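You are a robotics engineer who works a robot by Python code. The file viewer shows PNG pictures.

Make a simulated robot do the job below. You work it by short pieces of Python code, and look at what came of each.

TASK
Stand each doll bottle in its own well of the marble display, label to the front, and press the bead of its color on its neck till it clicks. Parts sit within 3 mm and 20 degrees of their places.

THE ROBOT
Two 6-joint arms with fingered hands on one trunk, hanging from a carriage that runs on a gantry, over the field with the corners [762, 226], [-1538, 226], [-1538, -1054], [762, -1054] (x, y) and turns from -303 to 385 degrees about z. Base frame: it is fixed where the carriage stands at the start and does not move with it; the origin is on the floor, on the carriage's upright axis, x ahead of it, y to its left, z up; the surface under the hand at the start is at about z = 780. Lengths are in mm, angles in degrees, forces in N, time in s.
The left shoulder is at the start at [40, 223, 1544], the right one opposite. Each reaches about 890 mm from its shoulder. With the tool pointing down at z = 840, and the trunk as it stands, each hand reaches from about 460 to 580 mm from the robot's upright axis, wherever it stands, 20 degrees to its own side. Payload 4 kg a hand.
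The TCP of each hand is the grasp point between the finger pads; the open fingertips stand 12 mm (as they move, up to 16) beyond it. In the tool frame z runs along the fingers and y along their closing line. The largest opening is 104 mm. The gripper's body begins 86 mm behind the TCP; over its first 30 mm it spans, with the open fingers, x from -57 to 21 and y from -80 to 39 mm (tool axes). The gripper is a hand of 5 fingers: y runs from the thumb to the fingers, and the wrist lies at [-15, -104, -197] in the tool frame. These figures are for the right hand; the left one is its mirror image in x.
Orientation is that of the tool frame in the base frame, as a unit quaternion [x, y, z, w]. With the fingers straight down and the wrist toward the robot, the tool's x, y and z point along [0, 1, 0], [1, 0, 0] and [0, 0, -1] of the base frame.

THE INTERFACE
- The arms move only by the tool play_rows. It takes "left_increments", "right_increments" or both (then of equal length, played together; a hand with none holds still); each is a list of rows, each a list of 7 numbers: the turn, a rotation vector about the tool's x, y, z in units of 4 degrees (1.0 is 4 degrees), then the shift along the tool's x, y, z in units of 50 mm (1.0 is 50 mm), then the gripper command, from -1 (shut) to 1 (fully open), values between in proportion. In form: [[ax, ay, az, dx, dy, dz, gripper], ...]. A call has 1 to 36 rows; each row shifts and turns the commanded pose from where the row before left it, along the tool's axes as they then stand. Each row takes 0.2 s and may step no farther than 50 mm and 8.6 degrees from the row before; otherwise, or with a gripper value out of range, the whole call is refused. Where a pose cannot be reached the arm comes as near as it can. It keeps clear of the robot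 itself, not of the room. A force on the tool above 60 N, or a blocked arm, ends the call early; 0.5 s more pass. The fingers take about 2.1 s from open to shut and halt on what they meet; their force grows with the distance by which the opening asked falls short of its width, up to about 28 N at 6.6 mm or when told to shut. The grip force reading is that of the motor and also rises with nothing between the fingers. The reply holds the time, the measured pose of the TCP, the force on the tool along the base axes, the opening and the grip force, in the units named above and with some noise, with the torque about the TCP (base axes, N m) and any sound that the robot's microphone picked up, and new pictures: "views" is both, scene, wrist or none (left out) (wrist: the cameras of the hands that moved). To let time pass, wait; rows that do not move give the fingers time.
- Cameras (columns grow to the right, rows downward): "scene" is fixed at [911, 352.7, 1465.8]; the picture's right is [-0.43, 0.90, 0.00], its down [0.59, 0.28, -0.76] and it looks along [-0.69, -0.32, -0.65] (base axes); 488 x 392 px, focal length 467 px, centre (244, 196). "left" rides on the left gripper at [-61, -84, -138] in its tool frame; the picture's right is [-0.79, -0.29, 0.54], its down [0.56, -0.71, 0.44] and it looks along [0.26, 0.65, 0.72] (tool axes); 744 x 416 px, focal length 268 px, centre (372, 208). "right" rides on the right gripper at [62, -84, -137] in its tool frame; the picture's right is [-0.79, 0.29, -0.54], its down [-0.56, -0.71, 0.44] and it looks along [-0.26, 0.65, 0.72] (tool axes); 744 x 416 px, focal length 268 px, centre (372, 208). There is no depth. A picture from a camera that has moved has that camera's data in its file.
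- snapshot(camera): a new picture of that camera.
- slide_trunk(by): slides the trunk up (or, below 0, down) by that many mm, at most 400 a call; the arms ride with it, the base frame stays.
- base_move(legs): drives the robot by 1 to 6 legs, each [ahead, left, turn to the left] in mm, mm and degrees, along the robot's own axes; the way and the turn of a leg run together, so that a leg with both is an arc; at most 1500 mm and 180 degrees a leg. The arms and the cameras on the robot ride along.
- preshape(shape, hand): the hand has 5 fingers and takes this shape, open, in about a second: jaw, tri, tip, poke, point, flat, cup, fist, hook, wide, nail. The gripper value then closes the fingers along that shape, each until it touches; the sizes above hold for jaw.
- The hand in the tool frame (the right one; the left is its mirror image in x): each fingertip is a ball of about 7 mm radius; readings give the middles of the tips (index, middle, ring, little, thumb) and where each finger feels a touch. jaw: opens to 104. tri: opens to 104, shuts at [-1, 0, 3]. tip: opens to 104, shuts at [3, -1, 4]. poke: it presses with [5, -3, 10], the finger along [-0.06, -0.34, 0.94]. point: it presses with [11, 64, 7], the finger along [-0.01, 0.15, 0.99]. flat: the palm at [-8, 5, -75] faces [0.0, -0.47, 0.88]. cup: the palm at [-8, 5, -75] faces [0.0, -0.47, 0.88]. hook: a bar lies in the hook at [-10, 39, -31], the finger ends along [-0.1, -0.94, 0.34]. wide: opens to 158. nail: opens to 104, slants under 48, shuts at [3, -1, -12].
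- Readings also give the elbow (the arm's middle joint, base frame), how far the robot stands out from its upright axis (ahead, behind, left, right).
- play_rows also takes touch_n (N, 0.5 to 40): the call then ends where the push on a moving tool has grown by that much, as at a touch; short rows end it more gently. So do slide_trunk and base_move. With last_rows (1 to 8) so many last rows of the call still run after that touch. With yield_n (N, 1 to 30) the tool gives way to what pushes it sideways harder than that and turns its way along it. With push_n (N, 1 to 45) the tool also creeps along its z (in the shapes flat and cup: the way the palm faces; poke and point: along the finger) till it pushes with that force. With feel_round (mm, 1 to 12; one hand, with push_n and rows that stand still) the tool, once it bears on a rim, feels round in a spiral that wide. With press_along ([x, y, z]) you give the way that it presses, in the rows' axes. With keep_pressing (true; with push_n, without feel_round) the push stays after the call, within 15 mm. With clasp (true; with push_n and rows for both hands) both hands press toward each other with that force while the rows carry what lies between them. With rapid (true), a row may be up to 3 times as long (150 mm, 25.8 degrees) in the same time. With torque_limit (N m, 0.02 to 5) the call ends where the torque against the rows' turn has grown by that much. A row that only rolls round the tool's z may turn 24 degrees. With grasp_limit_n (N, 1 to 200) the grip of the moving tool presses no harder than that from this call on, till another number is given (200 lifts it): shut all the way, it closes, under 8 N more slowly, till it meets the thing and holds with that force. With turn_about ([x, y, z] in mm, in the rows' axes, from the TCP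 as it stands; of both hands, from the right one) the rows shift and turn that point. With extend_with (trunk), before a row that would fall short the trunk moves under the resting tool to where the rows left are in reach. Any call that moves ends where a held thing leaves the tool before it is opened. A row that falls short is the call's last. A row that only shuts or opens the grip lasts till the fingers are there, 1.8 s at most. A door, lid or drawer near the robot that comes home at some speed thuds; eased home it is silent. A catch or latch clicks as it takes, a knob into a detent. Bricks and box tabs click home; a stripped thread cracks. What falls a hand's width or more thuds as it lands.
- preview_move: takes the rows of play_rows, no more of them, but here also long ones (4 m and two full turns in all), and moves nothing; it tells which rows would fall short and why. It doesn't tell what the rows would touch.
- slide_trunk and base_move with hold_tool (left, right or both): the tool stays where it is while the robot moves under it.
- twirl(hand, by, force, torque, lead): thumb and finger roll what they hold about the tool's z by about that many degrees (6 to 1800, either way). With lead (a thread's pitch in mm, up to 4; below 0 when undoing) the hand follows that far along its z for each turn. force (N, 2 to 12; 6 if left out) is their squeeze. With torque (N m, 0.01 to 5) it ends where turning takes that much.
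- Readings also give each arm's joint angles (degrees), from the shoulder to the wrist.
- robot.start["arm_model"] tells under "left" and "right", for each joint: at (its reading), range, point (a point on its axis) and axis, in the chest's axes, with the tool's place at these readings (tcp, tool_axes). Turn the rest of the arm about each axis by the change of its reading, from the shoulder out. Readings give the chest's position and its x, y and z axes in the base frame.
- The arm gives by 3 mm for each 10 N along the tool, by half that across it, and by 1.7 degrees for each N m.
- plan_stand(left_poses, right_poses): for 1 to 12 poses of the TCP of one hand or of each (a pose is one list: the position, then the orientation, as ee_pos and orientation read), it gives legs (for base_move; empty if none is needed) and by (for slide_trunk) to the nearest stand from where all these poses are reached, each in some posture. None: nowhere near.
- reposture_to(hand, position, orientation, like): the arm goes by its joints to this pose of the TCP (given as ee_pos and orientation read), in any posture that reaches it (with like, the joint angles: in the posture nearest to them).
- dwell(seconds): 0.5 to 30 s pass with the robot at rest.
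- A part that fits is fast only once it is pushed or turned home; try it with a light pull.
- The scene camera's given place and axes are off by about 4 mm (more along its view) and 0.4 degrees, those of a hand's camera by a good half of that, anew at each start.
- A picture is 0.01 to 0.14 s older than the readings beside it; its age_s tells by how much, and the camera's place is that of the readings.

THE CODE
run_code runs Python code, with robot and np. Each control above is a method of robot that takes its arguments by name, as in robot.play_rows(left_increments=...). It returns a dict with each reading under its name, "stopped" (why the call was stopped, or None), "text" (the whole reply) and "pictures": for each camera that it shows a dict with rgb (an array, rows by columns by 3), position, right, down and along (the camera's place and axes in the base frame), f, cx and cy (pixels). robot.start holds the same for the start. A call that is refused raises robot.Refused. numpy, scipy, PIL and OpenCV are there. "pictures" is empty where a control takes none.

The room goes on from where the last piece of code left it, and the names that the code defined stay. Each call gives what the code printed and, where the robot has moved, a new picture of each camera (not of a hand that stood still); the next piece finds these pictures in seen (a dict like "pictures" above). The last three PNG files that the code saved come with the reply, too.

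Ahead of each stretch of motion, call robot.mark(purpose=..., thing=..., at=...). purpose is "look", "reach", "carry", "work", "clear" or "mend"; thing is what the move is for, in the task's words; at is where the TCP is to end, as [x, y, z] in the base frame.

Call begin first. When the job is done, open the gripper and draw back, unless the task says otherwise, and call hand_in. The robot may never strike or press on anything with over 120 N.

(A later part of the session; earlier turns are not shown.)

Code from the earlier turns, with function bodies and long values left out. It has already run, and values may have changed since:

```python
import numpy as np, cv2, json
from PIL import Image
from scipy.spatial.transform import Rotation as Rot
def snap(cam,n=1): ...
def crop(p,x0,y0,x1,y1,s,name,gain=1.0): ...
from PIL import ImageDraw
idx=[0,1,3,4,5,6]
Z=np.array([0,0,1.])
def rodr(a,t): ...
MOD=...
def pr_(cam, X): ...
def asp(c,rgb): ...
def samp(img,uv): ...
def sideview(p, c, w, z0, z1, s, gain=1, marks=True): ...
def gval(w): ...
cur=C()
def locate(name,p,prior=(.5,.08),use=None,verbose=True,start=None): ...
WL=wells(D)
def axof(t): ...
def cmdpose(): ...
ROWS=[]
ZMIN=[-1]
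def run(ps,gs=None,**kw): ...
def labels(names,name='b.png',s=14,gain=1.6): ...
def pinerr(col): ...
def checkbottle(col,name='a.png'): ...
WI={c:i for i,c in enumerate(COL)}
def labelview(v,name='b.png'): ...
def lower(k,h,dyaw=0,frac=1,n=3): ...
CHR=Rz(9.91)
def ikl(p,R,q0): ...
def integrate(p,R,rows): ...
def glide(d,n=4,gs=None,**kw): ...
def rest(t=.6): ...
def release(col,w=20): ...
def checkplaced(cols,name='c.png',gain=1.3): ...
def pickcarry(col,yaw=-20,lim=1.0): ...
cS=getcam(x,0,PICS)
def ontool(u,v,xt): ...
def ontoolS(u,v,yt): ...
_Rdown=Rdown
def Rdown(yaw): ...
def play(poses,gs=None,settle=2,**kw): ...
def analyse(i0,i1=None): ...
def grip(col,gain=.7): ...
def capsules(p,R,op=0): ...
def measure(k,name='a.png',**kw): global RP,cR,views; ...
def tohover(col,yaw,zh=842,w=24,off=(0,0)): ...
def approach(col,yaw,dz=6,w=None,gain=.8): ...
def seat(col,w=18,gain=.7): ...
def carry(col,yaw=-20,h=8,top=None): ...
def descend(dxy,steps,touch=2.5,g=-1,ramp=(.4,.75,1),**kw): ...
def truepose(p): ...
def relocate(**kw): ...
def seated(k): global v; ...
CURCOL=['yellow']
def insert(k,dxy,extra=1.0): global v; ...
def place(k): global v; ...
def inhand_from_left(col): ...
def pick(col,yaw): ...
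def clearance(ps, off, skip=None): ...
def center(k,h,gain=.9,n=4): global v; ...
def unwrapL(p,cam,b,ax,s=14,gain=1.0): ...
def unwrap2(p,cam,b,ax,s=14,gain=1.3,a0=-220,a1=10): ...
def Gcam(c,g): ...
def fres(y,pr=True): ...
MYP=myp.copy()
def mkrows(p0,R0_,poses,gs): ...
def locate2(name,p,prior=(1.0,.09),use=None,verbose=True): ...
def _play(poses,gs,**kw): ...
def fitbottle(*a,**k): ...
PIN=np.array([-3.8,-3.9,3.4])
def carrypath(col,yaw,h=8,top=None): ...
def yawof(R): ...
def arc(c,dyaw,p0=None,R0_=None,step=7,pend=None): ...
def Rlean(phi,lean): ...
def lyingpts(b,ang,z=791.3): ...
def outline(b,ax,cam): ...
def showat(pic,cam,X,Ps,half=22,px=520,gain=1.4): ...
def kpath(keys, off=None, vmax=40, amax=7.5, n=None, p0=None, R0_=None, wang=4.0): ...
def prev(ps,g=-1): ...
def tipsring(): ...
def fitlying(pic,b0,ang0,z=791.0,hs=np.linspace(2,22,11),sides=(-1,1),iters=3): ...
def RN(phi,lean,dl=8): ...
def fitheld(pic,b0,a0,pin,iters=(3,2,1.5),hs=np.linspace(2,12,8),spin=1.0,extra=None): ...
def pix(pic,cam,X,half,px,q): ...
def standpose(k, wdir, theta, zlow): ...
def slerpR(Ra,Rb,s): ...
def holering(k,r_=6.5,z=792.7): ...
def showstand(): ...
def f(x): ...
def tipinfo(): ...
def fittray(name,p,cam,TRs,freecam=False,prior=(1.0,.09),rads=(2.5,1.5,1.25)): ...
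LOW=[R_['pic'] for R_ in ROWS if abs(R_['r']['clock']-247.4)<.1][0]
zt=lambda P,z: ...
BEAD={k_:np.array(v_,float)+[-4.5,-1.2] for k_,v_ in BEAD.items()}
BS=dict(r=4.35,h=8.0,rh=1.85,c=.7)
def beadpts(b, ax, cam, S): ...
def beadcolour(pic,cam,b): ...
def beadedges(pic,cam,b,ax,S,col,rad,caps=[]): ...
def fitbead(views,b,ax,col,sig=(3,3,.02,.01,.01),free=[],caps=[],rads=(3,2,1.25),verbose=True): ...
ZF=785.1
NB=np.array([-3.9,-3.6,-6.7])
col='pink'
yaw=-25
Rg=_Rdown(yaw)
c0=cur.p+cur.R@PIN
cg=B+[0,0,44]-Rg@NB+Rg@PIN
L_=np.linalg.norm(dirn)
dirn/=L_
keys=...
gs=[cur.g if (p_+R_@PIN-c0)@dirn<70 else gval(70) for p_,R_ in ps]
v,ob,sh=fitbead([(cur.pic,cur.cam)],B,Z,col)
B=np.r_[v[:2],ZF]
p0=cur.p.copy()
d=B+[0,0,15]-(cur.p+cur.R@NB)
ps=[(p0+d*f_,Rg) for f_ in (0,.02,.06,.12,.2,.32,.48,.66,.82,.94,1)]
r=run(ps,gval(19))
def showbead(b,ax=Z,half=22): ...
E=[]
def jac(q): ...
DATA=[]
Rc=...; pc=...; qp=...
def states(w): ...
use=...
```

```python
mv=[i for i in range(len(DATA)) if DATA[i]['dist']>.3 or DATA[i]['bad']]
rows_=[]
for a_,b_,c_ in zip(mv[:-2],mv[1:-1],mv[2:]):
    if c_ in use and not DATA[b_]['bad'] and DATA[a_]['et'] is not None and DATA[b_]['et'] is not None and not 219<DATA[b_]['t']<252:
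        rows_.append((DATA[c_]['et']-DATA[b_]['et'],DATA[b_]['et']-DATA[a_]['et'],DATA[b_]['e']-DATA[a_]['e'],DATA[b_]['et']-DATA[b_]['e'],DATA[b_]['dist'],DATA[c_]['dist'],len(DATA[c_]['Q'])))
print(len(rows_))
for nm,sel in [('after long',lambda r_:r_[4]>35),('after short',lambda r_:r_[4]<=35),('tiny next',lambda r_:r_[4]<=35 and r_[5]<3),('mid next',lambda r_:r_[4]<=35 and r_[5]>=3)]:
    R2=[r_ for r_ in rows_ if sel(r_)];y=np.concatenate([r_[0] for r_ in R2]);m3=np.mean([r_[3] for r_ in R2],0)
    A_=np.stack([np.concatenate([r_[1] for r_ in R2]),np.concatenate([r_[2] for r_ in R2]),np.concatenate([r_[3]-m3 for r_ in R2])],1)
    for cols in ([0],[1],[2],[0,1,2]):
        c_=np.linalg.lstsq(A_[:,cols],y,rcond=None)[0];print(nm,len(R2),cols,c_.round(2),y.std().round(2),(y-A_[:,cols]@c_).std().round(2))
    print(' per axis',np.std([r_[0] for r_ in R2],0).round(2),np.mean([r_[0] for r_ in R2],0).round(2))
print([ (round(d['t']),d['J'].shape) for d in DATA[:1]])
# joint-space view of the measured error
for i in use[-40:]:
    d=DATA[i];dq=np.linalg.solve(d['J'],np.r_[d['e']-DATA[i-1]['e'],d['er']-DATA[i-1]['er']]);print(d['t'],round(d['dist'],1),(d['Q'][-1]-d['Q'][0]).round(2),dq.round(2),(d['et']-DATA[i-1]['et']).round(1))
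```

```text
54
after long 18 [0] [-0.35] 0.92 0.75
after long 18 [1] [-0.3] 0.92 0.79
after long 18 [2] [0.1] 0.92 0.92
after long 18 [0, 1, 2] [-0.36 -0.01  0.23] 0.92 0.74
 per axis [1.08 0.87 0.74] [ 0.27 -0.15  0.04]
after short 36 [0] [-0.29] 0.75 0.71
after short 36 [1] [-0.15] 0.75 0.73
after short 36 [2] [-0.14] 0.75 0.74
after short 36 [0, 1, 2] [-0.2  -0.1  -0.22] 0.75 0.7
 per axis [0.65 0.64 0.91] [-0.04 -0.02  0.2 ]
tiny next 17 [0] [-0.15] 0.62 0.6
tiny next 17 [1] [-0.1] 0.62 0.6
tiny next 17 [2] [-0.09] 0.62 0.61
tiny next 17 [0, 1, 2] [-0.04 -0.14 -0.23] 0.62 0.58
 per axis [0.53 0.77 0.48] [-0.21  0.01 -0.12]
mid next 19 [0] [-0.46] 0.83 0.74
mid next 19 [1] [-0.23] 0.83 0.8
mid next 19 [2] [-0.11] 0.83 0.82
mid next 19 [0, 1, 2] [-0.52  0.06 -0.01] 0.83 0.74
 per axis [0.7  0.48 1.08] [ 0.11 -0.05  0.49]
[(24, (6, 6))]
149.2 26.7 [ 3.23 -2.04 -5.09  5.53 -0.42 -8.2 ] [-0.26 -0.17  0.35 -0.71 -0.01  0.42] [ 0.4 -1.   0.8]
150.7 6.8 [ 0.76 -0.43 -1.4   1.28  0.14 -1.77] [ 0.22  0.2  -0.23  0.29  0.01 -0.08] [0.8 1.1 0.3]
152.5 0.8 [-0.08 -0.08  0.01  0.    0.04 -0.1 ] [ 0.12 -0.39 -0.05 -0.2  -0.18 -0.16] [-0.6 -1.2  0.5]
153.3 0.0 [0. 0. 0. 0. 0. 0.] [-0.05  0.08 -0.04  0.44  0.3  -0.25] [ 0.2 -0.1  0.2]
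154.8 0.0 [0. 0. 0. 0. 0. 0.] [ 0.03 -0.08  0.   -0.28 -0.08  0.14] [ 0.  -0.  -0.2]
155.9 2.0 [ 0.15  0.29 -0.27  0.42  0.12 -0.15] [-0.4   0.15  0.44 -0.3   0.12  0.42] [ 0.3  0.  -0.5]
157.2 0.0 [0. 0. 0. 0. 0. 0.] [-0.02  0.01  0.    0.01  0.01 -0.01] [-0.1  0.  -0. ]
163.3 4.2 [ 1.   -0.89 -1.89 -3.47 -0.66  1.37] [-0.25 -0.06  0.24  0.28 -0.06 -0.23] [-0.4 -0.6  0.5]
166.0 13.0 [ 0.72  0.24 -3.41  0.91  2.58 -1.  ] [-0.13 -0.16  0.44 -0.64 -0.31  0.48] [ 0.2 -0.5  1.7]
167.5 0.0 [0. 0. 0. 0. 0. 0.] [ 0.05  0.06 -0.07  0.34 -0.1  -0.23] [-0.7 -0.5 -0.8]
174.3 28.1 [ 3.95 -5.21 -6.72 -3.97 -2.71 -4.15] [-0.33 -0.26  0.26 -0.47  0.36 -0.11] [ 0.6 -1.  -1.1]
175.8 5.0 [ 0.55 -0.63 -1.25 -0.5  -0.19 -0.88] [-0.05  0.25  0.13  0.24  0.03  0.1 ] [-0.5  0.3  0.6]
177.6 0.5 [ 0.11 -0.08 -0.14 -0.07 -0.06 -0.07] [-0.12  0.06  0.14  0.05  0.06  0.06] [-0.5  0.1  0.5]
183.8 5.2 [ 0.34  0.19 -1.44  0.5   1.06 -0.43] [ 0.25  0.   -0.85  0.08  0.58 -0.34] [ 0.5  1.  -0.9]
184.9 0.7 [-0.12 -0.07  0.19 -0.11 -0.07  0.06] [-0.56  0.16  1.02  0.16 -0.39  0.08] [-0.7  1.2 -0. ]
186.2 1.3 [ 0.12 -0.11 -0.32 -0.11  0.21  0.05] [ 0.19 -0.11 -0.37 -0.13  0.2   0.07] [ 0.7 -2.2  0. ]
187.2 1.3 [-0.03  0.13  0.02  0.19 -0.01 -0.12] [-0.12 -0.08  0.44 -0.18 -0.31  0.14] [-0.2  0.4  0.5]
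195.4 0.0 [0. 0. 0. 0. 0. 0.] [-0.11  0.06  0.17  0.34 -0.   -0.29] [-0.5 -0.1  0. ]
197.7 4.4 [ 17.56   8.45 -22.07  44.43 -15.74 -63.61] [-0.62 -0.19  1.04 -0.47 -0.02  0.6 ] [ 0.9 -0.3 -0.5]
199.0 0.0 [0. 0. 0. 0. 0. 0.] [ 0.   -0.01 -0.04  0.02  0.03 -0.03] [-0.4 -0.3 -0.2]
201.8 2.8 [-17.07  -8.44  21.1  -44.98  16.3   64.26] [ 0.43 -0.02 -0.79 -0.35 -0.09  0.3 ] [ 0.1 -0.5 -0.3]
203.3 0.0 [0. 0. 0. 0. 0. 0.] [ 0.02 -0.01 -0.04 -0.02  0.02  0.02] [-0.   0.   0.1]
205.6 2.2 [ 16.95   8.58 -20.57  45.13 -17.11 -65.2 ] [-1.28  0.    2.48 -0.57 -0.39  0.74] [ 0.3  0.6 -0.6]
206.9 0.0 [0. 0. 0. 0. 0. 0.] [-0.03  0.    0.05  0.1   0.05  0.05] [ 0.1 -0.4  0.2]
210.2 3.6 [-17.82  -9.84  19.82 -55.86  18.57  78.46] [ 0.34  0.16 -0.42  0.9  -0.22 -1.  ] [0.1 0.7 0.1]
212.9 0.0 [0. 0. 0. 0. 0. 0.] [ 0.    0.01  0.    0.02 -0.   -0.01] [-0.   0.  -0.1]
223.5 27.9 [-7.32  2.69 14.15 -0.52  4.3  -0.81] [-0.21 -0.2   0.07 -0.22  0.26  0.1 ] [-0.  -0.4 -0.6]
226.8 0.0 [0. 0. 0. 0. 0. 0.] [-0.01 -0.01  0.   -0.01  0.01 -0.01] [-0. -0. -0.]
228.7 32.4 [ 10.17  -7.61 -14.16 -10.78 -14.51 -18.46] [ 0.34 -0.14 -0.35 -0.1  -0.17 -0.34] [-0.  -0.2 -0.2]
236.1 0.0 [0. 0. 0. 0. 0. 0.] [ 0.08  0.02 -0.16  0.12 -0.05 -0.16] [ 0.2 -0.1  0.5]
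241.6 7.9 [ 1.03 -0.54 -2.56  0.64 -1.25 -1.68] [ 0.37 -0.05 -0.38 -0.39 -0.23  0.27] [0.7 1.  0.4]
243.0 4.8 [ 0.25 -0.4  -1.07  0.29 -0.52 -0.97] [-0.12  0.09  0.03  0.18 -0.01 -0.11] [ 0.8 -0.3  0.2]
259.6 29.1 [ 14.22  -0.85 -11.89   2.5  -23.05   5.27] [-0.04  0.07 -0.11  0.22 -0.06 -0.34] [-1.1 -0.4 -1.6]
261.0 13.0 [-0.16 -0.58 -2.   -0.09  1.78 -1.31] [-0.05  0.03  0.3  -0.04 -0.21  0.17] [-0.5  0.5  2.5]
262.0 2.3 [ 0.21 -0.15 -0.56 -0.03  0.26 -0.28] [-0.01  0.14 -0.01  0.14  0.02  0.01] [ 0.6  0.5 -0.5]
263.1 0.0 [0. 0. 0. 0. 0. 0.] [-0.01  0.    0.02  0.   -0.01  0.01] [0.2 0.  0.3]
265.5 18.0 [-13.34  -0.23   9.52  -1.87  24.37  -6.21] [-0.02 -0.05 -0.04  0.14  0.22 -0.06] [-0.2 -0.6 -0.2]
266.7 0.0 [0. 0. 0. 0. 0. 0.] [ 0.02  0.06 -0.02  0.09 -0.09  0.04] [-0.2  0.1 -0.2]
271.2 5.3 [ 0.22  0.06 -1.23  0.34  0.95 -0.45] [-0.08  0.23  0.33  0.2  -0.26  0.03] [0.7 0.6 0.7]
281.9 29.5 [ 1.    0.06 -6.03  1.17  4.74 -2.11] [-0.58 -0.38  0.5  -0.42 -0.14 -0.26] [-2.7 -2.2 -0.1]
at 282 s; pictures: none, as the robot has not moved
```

```python
e=B-(cur.p+cur.R@NB)
r=descend(e[:2]*.78,[1.5,3,3,2.5,1.8,1.2,1,.8,.7,.6,.5],touch=2.0,g=cur.g,ramp=(.35,.75,1));tipinfo()
v,ob,sh=fitbead([(cur.pic,cur.cam)],B,Z,col);showbead(B);print('err tool',cur.R.T@(B-cur.p)-NB,cur.R.T@(v[:3]-cur.p)-NB)
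```

```text
t 284.3 F [0.4, 0.2, 2.1] mean None w 19.2 g 0.1 tips [-7.6, 14.9, -11.9] [-1.1, -18.0, -12.6] touch [[-7.5, 13.6, -5.4]]  
locate 153 med 0.14 tipshift [ 0.47 -0.28  0.32]
moved [  1.75   2.67 -15.26]
index [-7.6, 14.9, -11.9] [229.2  92.4 790.8]
thumb [-1.1, -18.0, -12.6] [202.1 112.2 791.7]
touch0 [-7.5, 13.6, -5.4] [228.   93.  784.3]
pink bead [217.42 101.78 785.1    0.    -0.  ] sd [0.07 0.05 0.02 0.01 0.01] n [45]
err tool [-0.1   1.1  -0.36] [-0.3   1.34 -0.36]
at 284 s; pictures: scene, left, a.png
```

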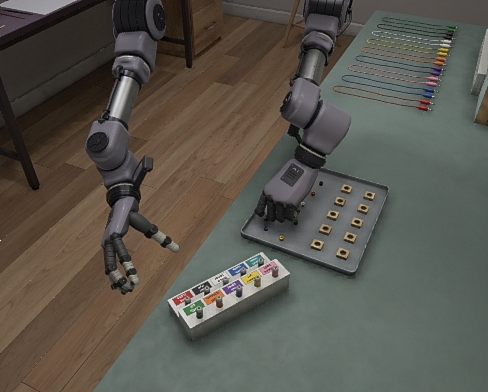

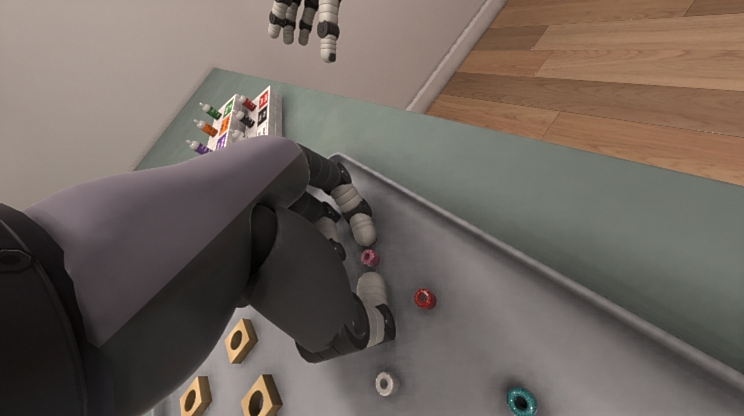

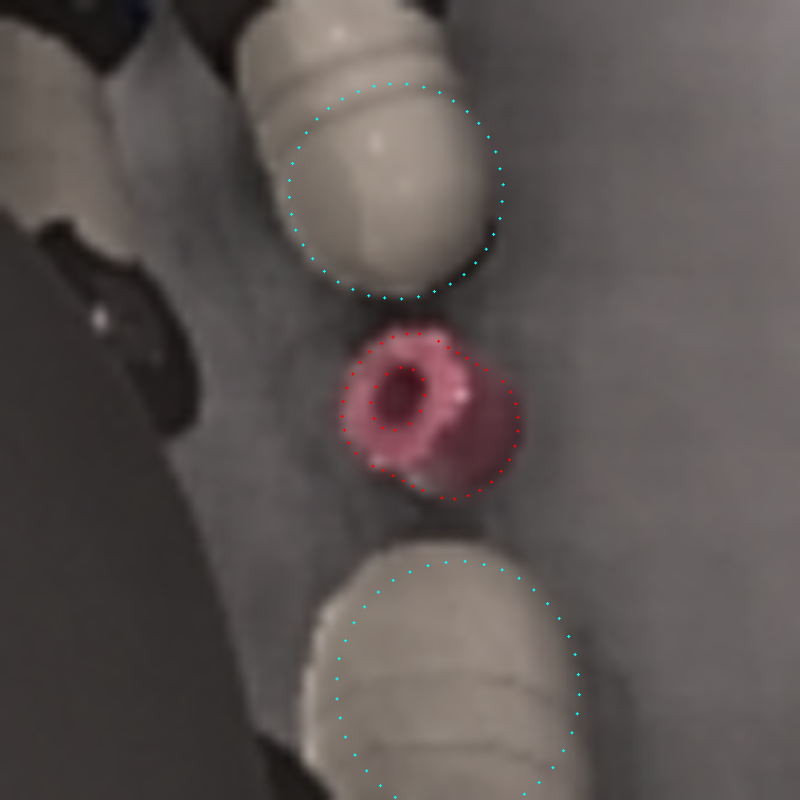

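```python
p0=cur.p.copy()
r=play([(cur.p,cur.R)]*2,[-1]*2,push_n=2.5,grasp_limit_n=5);relocate();print('moved',cur.p-p0);tipinfo();showbead(B)
```

```text
t 285.4 F [0.6, -0.6, 0.7] mean [0.09, -0.33, 2.81] w 5.9 g 5.0 tips [-7.1, 7.2, -13.0] [-0.9, -11.0, -13.9] touch [[-5.4, 3.2, -8.2], [-3.1, -6.2, -10.2]]  
locate 153 med 0.14 tipshift [ 0.6  -0.26  0.77]
moved [ 0.17  0.07 -0.08]
index [-7.1, 7.2, -13.0] [222.6  96.1 791.9]
thumb [-0.9, -11.0, -13.9] [208.8 109.4 792.9]
touch0 [-5.4, 3.2, -8.2] [219.7  99.4 787.1]
touch4 [-3.1, -6.2, -10.2] [212.2 105.4 789.2]
at 285 s; pictures: scene, left, a.png
```

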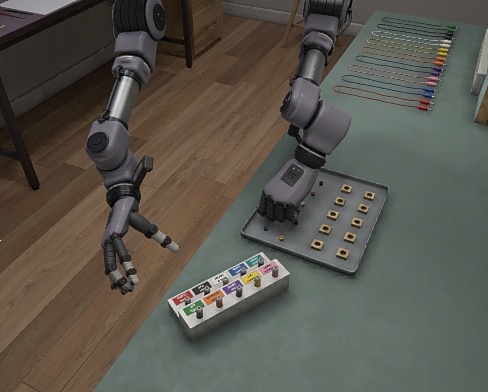

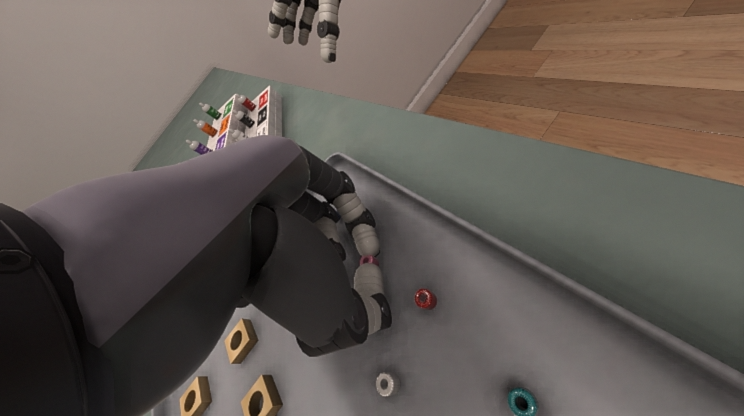

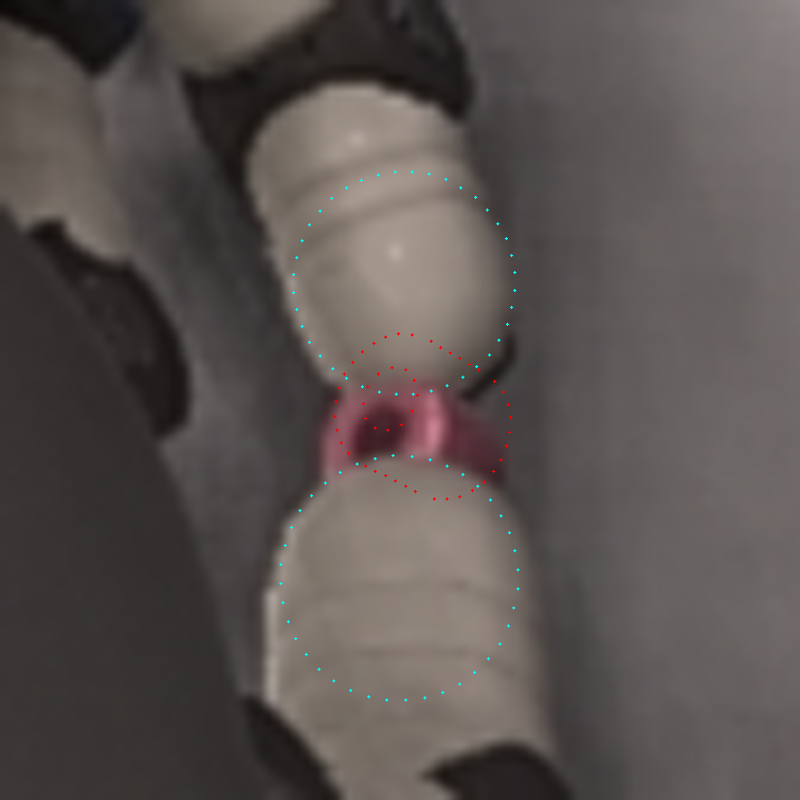

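```python
LG=cur.pic;p0=cur.p.copy()
robot.mark(purpose='carry',thing='pink bead to the neck of its bottle',at=(WL[5]+[0,0,20]-Rg@NB).tolist())
r=play([(p0+[0,0,z],cur.R) for z in (3,10,18,26,32)],-1,settle=1);relocate();tipinfo()
Image.fromarray(np.hstack([crop(p_,345,235,395,285,16,None,1.5) for p_ in (LG,cur.pic)])).save('a.png')
```

```text
t 287.1 F [-0.6, -0.1, -0.8] mean None w 3.9 g 4.6 tips [-6.3, 6.6, -11.6] [-0.2, -10.8, -13.5] touch [[-3.3, 2.4, -11.1], [-1.5, -5.7, -12.5]]  
locate 141 med 0.13 tipshift [-0.28  0.5  -0.94]
index [-6.3, 6.6, -11.6] [222.4  96.1 820.4]
thumb [-0.2, -10.8, -13.5] [209.2 109.  822.4]
touch0 [-3.3, 2.4, -11.1] [219.9 100.6 819.9]
touch4 [-1.5, -5.7, -12.5] [213.3 105.6 821.4]
at 287 s; pictures: scene, left, a.png
```

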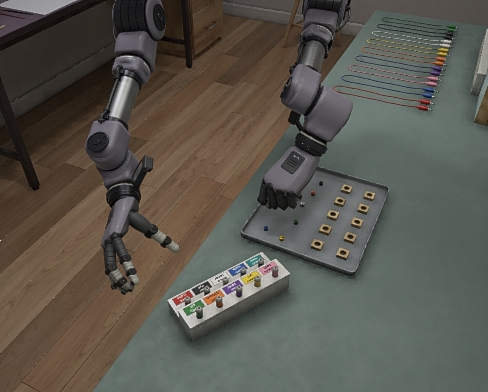

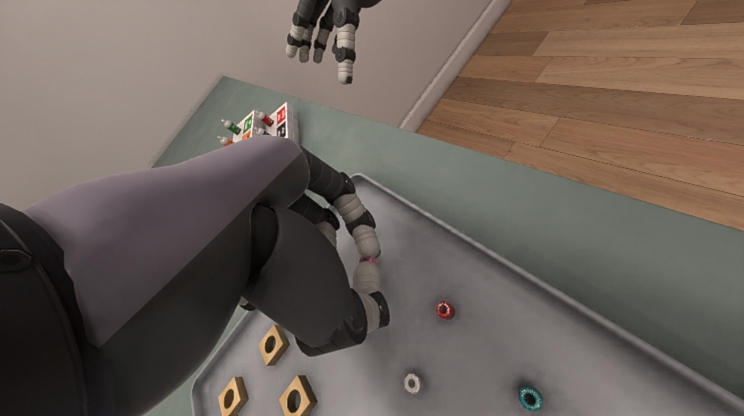

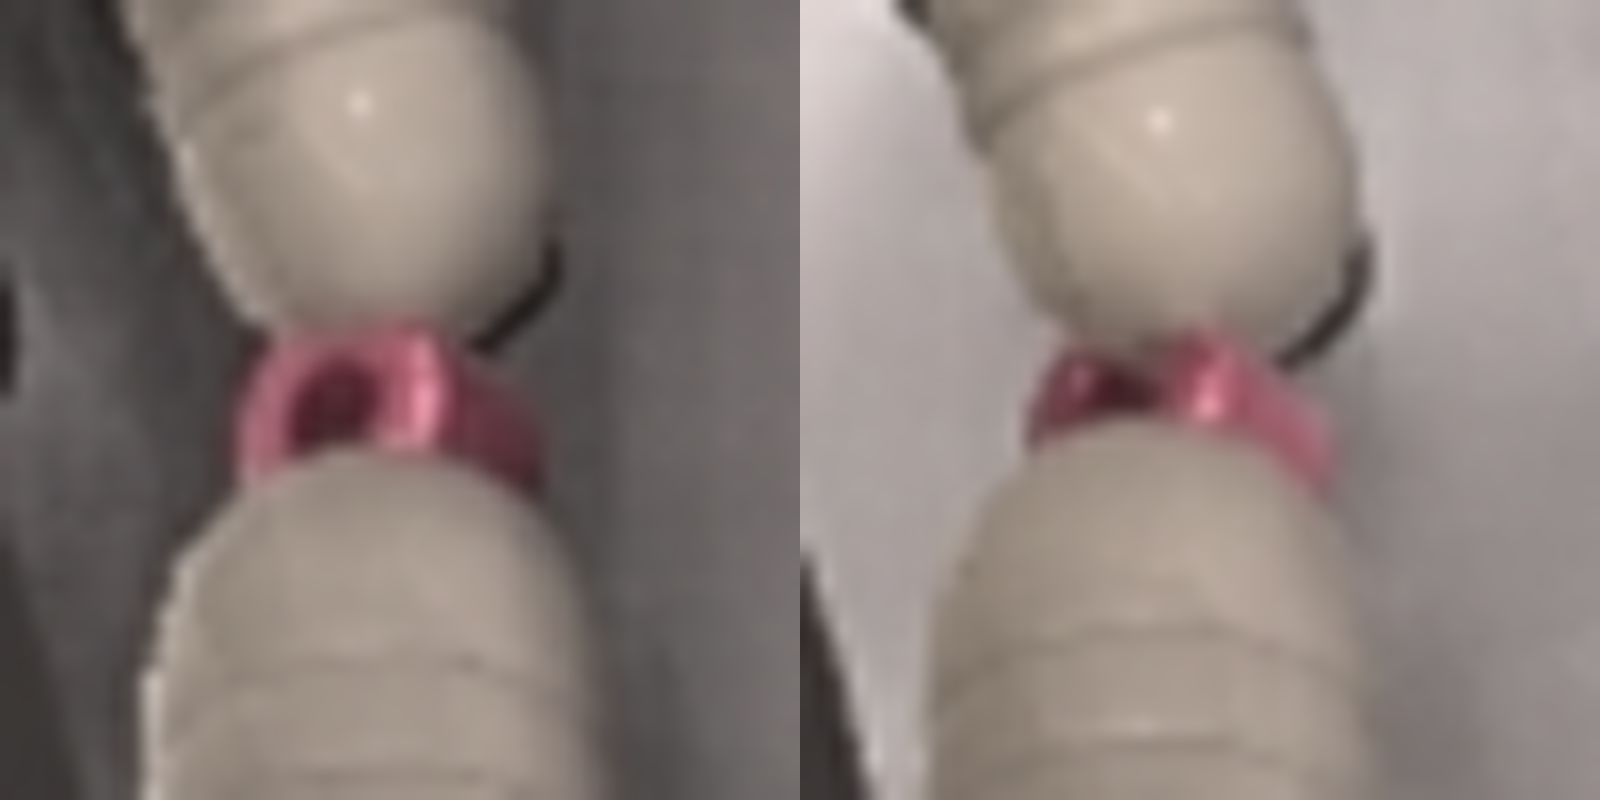

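```python
k=WI[col];yaw=-25;Rg=_Rdown(yaw);HB=np.array([-3.2,-4.6,-7.0]);bt=WL[k]+[0,0,25.3+8];b0=cur.p+cur.R@HB
dirn=(bt-b0)*[1,1,0];L_=np.linalg.norm(dirn);dirn/=L_
keys=[(zt(b0+dirn*20,835),Rg),(zt(b0+dirn*90,860),Rg),(zt(bt-dirn*20,864),Rg),(bt,Rg)]
ps=kpath(keys,off=HB,vmax=34);print(len(ps),prev(ps))
r=run(ps,-1);tipinfo()
RP=snap('right',10);cR=locate('right',RP,verbose=False);X=WL[k]+[0,0,30]
Image.fromarray(np.hstack([sideview(asp(cR,RP['rgb']),WL[k],55,WL[k][2],WL[k][2]+100,9,1.4,False)])).save('b.png')
b=cur.p+cur.R@HB
Image.fromarray(np.hstack([showat(p_,c_,X,[beadpts(b,Z,c_,BS)[0],outline(WL[k]-[0,0,9],Z,c_)],half=16,px=800,gain=1.4) for p_,c_ in [(RP,cR),(cur.pic,cur.cam)]])).save('a.png')
```

```text
10 every row is in reach
t 289.8 F [0.2, 0.3, 0.3] mean [0.17, 0.43, -0.23] w 3.9 g 4.7 tips [-6.3, 6.6, -11.6] [-0.2, -10.8, -13.5] touch [[-3.5, 2.2, -10.6], [-1.6, -6.2, -12.6]]  
locate 245 med 0.14 tipshift [ 1.19 -0.95 -0.76]
true err [-0.59  3.16  2.2 ]
index [-6.3, 6.6, -11.6] [406.1 166.2 864.4]
thumb [-0.2, -10.8, -13.5] [392.9 179.1 866.3]
touch0 [-3.5, 2.2, -10.6] [403.2 170.6 863.4]
touch4 [-1.6, -6.2, -12.6] [396.4 175.8 865.4]
at 290 s; pictures: scene, left, b.png, a.png
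```

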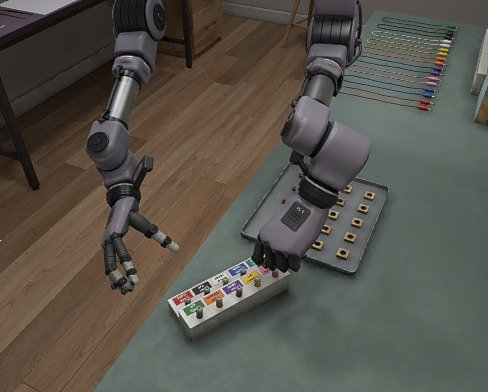

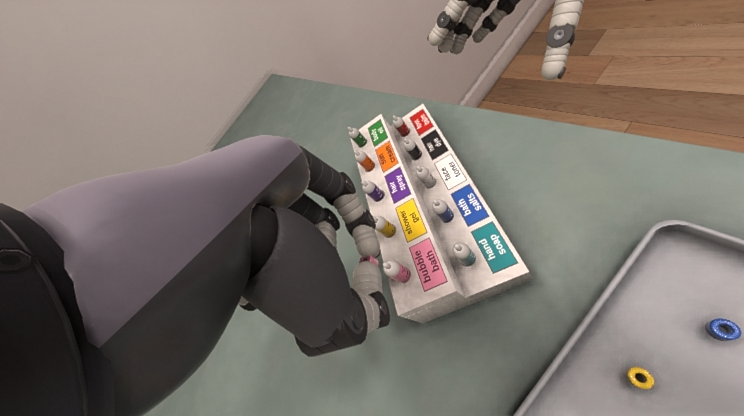

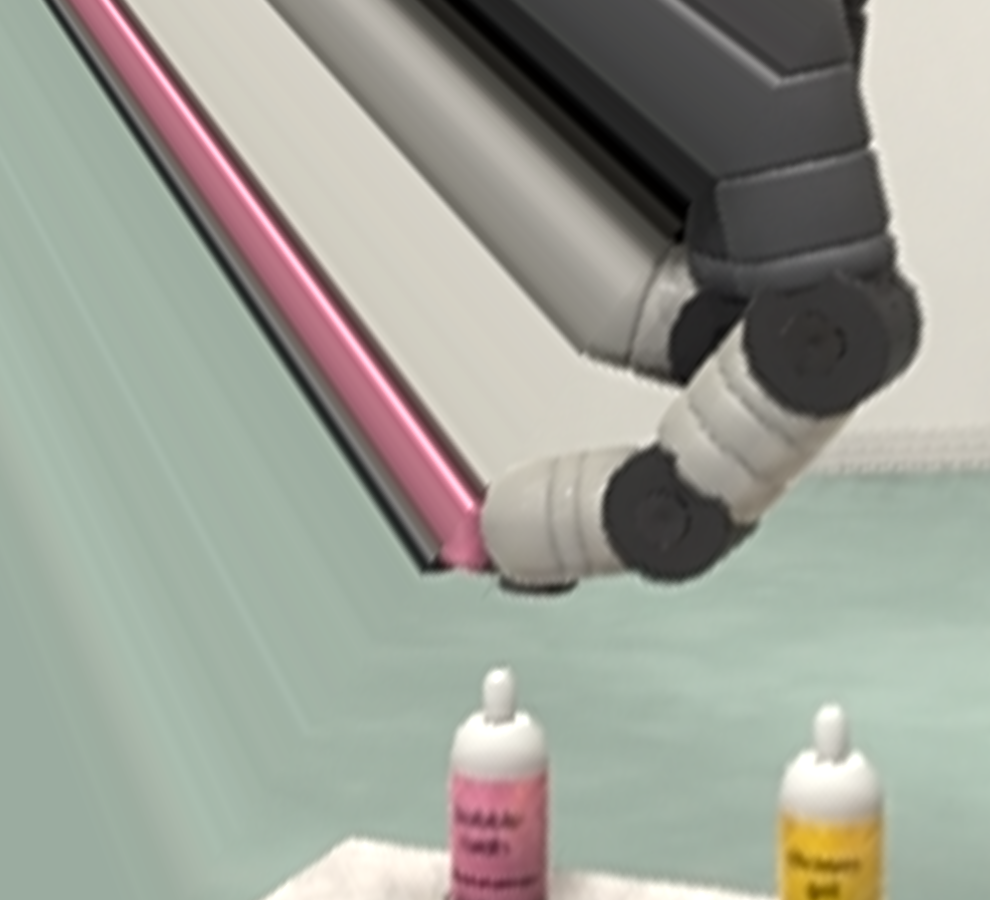

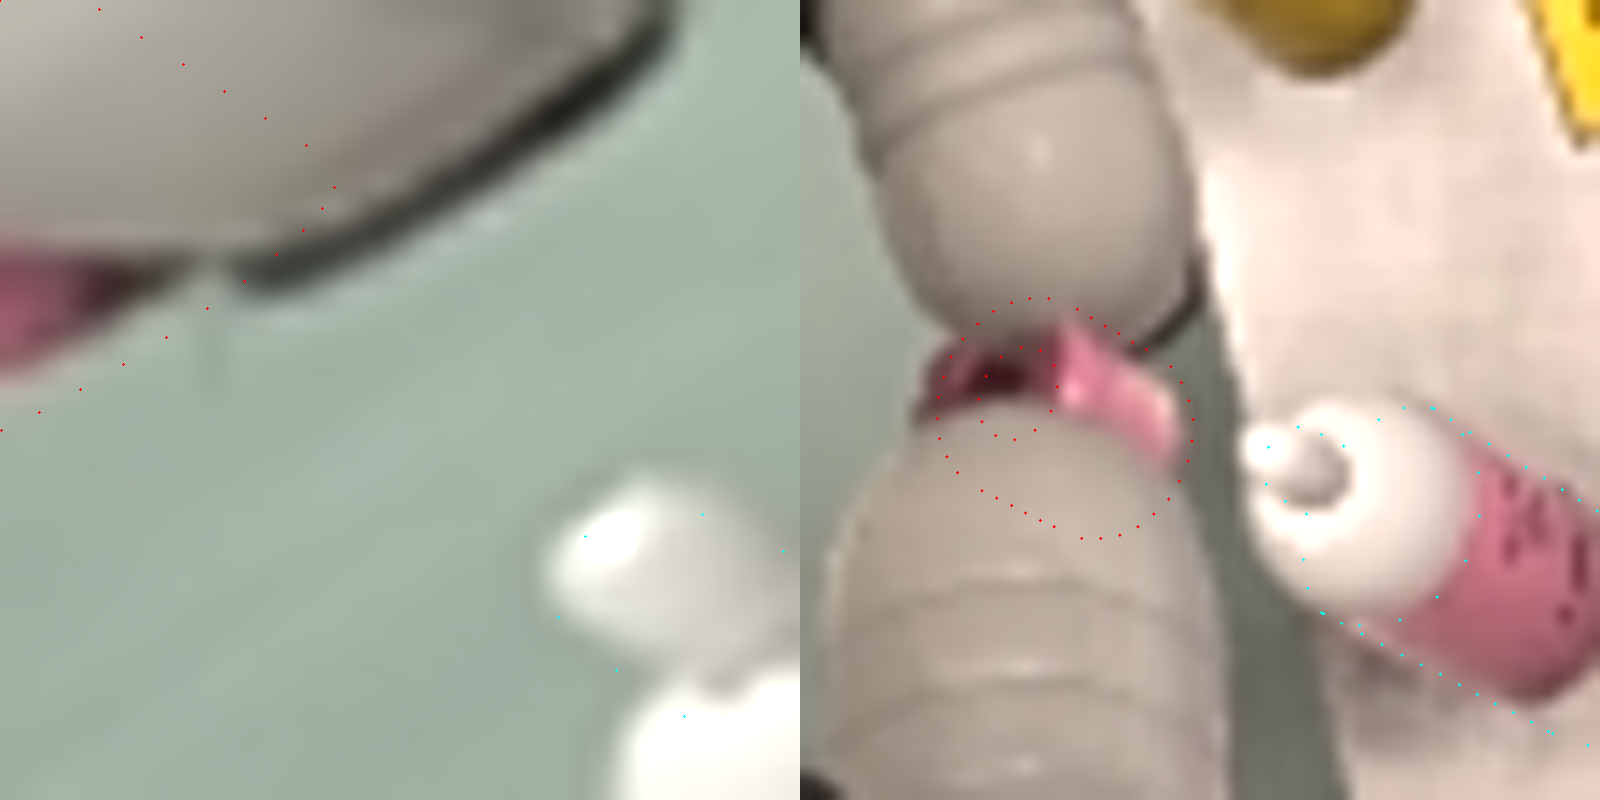

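```python
Image.fromarray(np.clip(RP['rgb'],0,255).astype(np.uint8)).resize((1488,832)).save('a.png')
print(pr_(cR,WL+[0,0,30]).round(0).tolist())
sc=snap('scene',12);X=cur.p+cur.R@[0,-5,-25]
pts=np.array([cur.p+cur.R@np.array(t) for t in [(-6.4,4,-12.6),(-.3,-13.3,-14.5),(-8.5,20,-15),(-10,38,-35),(0,-39,-17)]])
Image.fromarray(np.hstack([showat(sc,cS,X,[pts],half=60,px=800,gain=1.5),showat(cur.pic,cur.cam,cur.p+cur.R@[-3,-8,-15],[pts],half=55,px=800,gain=1.4)])).save('b.png')
```

```text
[[40.0, 378.0], [115.0, 327.0], [176.0, 286.0], [226.0, 251.0], [268.0, 223.0], [27.0, 322.0], [95.0, 281.0], [152.0, 248.0], [199.0, 220.0], [240.0, 196.0]]
at 290 s; pictures: a.png, b.png
```

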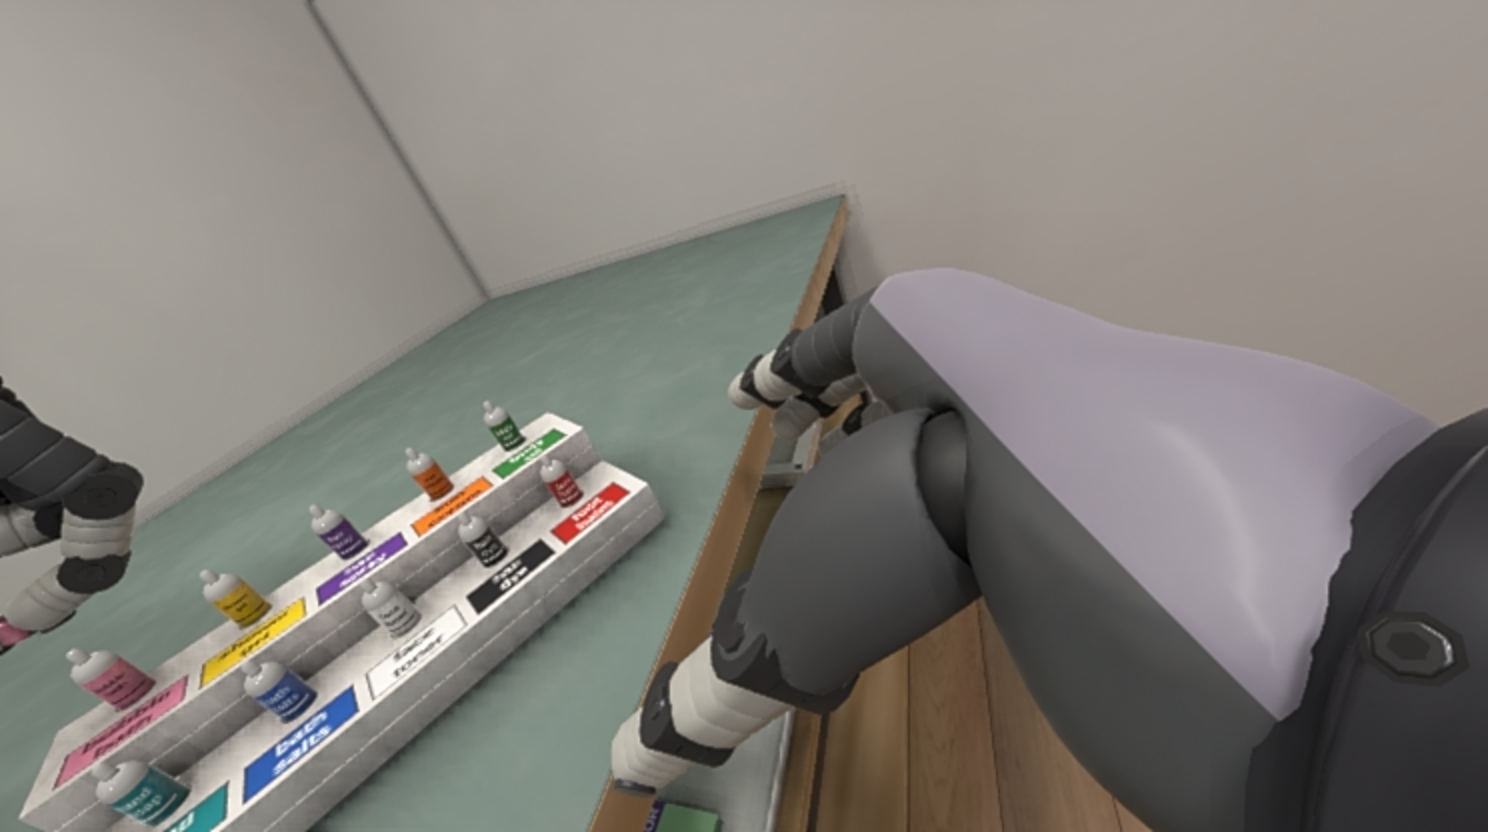

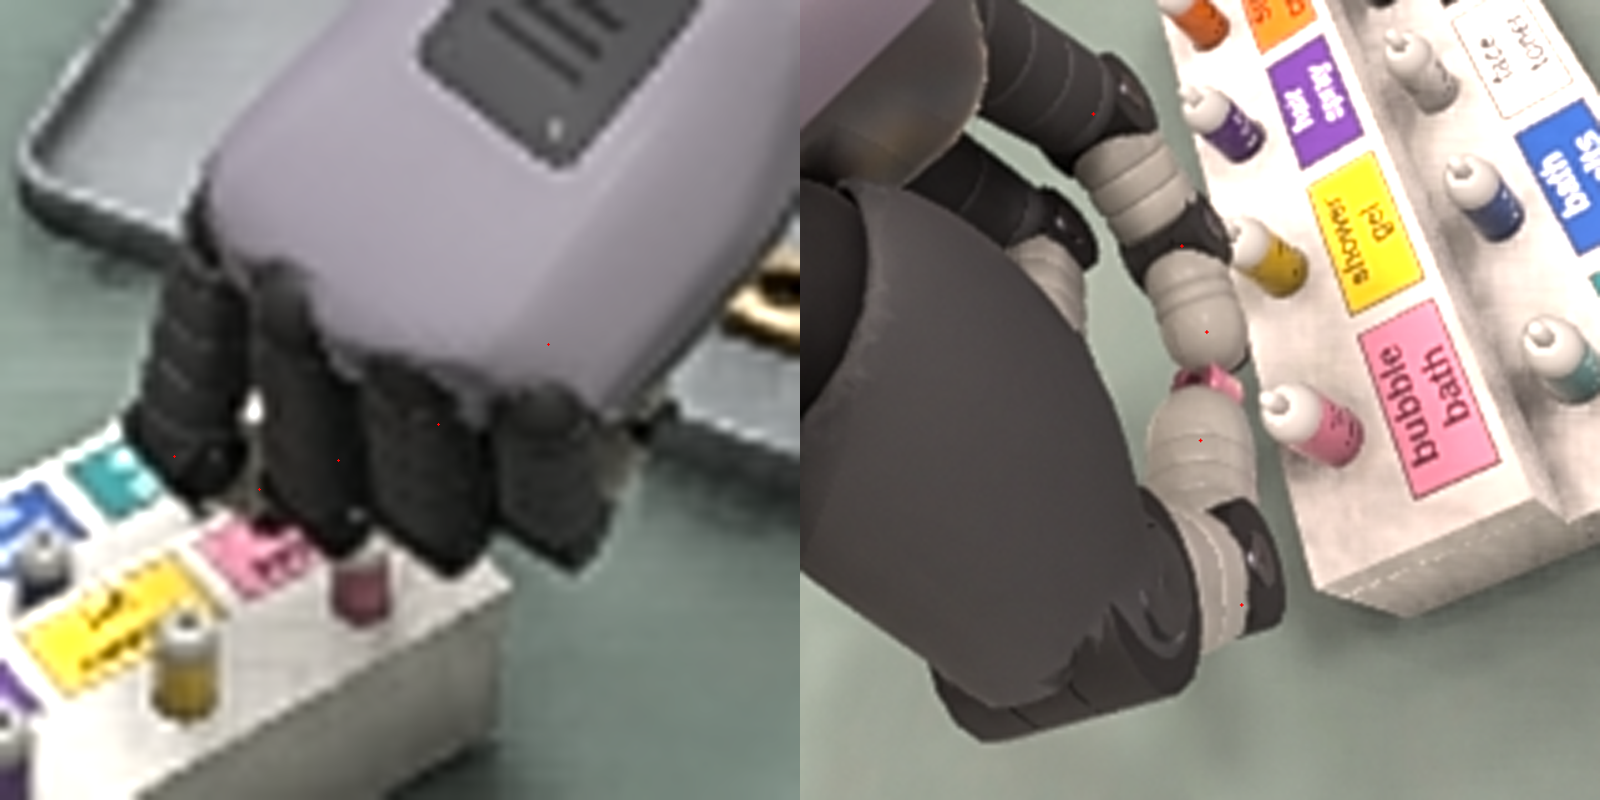

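```python
def rayof(cam,uv):
    d=cam[1]@np.array([(uv[0]-cam[3])/cam[2],(uv[1]-cam[4])/cam[2],1]);return cam[0],d/np.linalg.norm(d)
def toolhit(cam,uv,p,R,x):
    o,d=rayof(cam,uv);o=R.T@(o-p);d=R.T@d;return o+d*(x-o[0])/d[0]
print(pr_(cS,np.array([[220,207,800.]])),rayof(cS,pr_(cS,np.array([[220,207,800.]]))[0])[1],(np.array([220,207,800.])-cS[0])/np.linalg.norm(np.array([220,207,800.])-cS[0]))
pL,RL=truepose(LOW)
for nm,q,xs in [('thumb IP',(818,530),(4,8,12)),('thumb tip',(735,527),(0,)),('index DIP',(560,468),(-4,0)),('index PIP',(535,372),(-4,0)),('index tip',(610,497),(-8,))]:
    print(nm,[toolhit(cS,np.array([230,150])+(np.array(q)+.5)/7-.5,pL,RL,x).round(1).tolist() for x in xs])
Xc=cur.p+cur.R@[-3,-8,-15]
for nm,q,xs in [('thumb IP',(462,560),(-6,-9,-12)),('index DIP',(407,230),(-14,-17)),('index PIP',(325,90),(-16,-19)),('middle PIP',(268,222),(-1,2))]:
    print(nm,[toolhit(cur.cam,pix(cur.pic,cur.cam,Xc,55,800,q),cur.p,cur.R,x).round(1).tolist() for x in xs])
for nm,qr,ql in [('index DIP',(88,573),(407,230)),('index PIP',(104,492),(325,90))]:
    o1,d1=rayof(cR,(np.array(qr)+.5)/2-.5);o2,d2=rayof(cur.cam,pix(cur.pic,cur.cam,Xc,55,800,ql))
    t=np.linalg.lstsq(np.c_[d1,-d2],o2-o1,rcond=None)[0];print(nm,cur.R.T@(o1+d1*t[0]-cur.p),cur.R.T@(o2+d2*t[1]-cur.p))
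```

```text
[[325.08 225.52]] [-0.71 -0.15 -0.69] [-0.71 -0.15 -0.69]
thumb IP [[4.0, -44.4, -21.7], [8.0, -43.0, -20.9], [12.0, -41.6, -20.2]]
thumb tip [[-0.0, -21.8, -15.8]]
index DIP [[-4.0, 31.3, -17.0], [0.0, 32.3, -16.2]]
index PIP [[-4.0, 45.9, -41.4], [0.0, 46.9, -40.5]]
index tip [[-8.0, 13.8, -14.2]]
thumb IP [[-6.0, -36.0, -19.3], [-9.0, -38.6, -25.7], [-12.0, -41.2, -32.0]]
index DIP [[-14.0, 19.3, -15.7], [-17.0, 12.8, -23.3]]
index PIP [[-16.0, 40.4, -32.9], [-19.0, 32.2, -39.8]]
middle PIP [[-1.0, 19.0, -36.6], [2.0, 24.1, -31.6]]
index DIP [-14.63  17.92 -17.46] [-14.67  17.85 -17.37]
index PIP [-17.49  36.33 -37.2 ] [-17.63  35.93 -36.67]
at 290 s; pictures: none, as the robot has not moved
```

```python
def ncaps(p,R,op=0):
    return [(p+R@(np.array(a,float)+[0,s*op,0]),p+R@(np.array(b,float)+[0,s*op,0]),r) for a,b,r,s in [((-6.4,4.2,-13),(-7.6,18,-17.4),7.1,1),((-7.6,18,-17.4),(-9.5,36.5,-37),8,1),((-.5,-13.5,-14.5),(1,-35,-20.5),8.2,-1),((1,-35,-20.5),(3,-50,-55),11,-1)]]
def neck(col,vw,caps=[]):
    k=WI[col];CURCOL[0]=col;ZMIN[0]=WL[k][2]
    v,ob,sh=fitbottle(vw,WL[k]-[0,0,9],Z,caps,sig=(.4,.4,.5,2,2),verbose=False,rads=(2.5,1.5,1.25));N=v[:3]+axof(v[3:5])*35
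    print('neck tip - well',N-WL[k],'tilt',v[3:5],'n',[int(o[2].sum()) for o in ob]);return N,v
def gridview(vw,X,Ps,half=12,s=30,gain=1.4,name='a.png'):
    # each view resampled on a plane through X facing its camera, z up
    ims=[]
    for i,(p_,c_) in enumerate(vw):
        d=c_[0]-X;d/=np.linalg.norm(d);e=np.cross(Z,d);e/=np.linalg.norm(e);f=np.cross(d,e);t=np.arange(-half,half,1/s)
        G=X+t[None,:,None]*e-t[:,None,None]*f;im=Image.fromarray(np.clip(samp(p_['rgb'].astype(np.float32)*gain,pr_(c_,G)),0,255).astype(np.uint8));dr=ImageDraw.Draw(im)
        for P,cl in zip(Ps(c_,i),[(255,0,0),(0,255,255),(0,255,0),(255,255,0)]):
            if len(P)==0: continue
            if P.shape[1]==2: P=np.array([sum(rayof(c_,q)) for q in P])
            Q=c_[0]+(P-c_[0])*(((X-c_[0])@d)/((P-c_[0])@d))[:,None]-X
            for u,v_ in zip((Q@e+half)*s,(half-Q@f)*s): dr.ellipse([u-1.5,v_-1.5,u+1.5,v_+1.5],fill=cl)
        ims.append(np.array(im))
    if name: Image.fromarray(np.hstack(ims)).save(name)
    return np.hstack(ims)
NK,vN=neck(col,[(RP,cR),(cur.pic,cur.cam)],ncaps(cur.p,cur.R))
HB=np.array([-3.2,-4.6,-8.0]);b=cur.p+cur.R@HB;d=NK+[0,0,3]-b;print(d)
st=np.array([.15,.3,.28,.17,.1])*-d[2]
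r=descend(d[:2]*.7,st,touch=2.0)
RP=snap('right',10);cR=locate('right',RP,verbose=False);vw=[(RP,cR),(cur.pic,cur.cam)];b=cur.p+cur.R@HB;print(b-NK)
_=gridview(vw,NK+[0,0,3],lambda c_,i:[beadpts(b,Z,c_,BS)[0],outline(vN[:3],axof(vN[3:5]),c_)])
```

```text
neck tip - well [ 0.49  0.15 26.1 ] tilt [0.06 0.13] n [42, 29]
[ 1.08 -3.03 -7.4 ]
t 291.2 F [0.0, -0.2, -0.6] mean None w 3.9 g 5.0 tips [-6.3, 6.6, -11.6] [-0.2, -10.8, -13.5] touch [[-4.2, 1.7, -11.0], [-1.6, -5.7, -12.8]]  
locate 234 med 0.16 tipshift [-0.16 -0.21 -0.31]
moved [ 0.54 -3.92 -7.47]
[-0.54 -0.89  2.93]
at 291 s; pictures: scene, left, a.png
```

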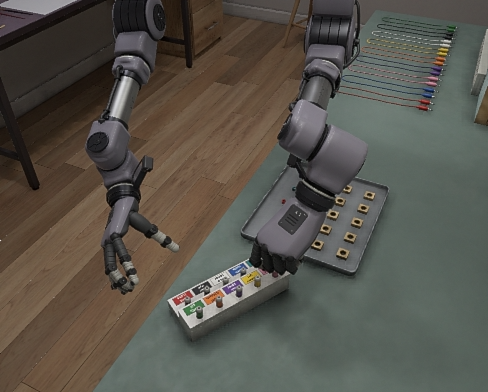

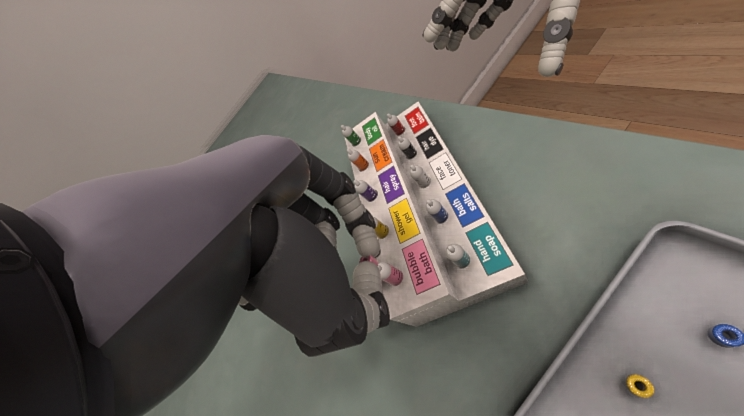

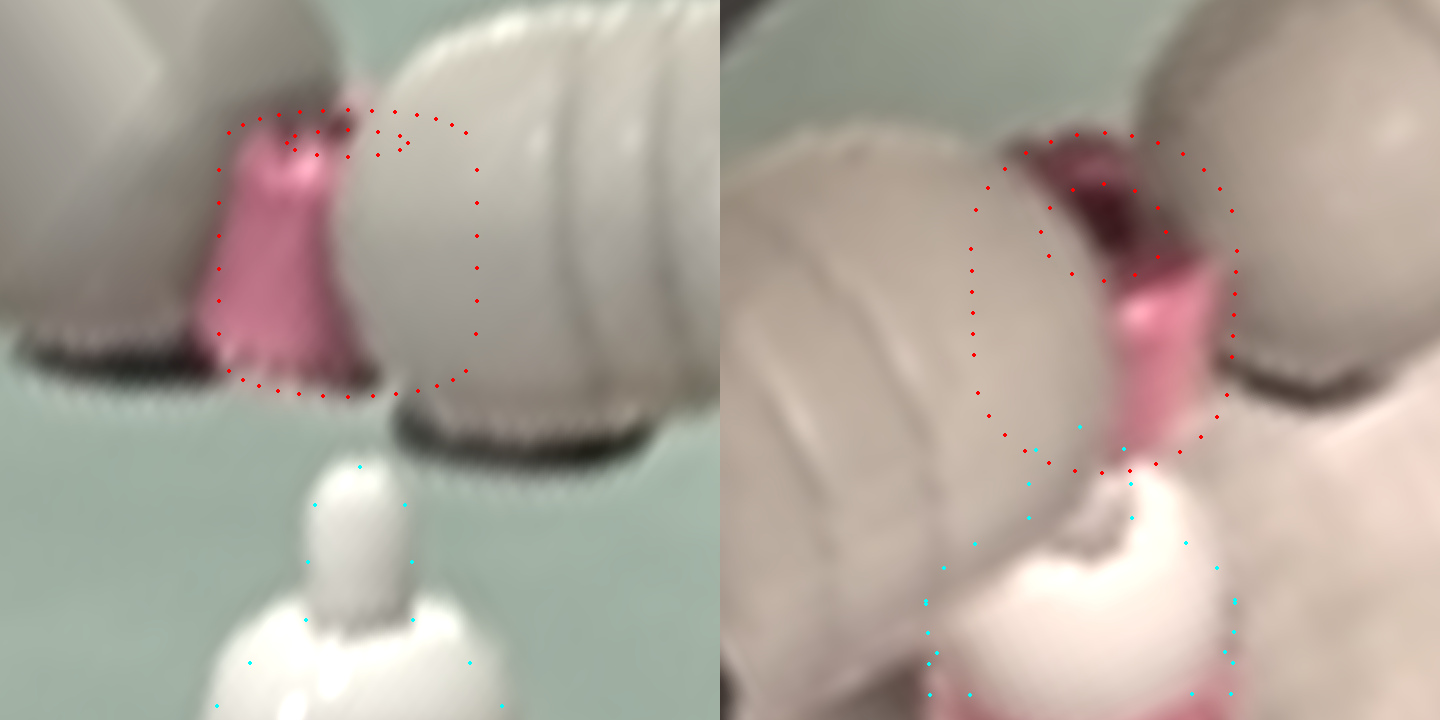

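```python
u_=cur.R[:,1];a0=Z+np.tan(np.radians(8))*u_;a0/=np.linalg.norm(a0);b0=b-u_*.9
vb,ob,sh=fitbead(vw,b0,a0,col,sig=(1,1,1,6,6),caps=ncaps(cur.p,cur.R),rads=(2.5,1.75,1.25))
print('bead - neck',vb[:3]-NK,'in tool',cur.R.T@(vb[:3]-cur.p),cur.R.T@axof(vb[3:5]))
_=gridview(vw,NK+[0,0,3],lambda c_,i:[beadpts(vb[:3],axof(vb[3:5]),c_,BS)[0],np.zeros((0,3)),ob[i][0][ob[i][2]]])
```

```text
pink bead [399.37 169.8  852.01  11.51   1.34] sd [0.13 0.14 0.09 1.58 1.54] n [19, 20]
bead - neck [-1.26  0.06  2.54] in tool [-2.64 -5.66 -7.62] [ 0.1   0.17 -0.98]
at 291 s; pictures: a.png
```

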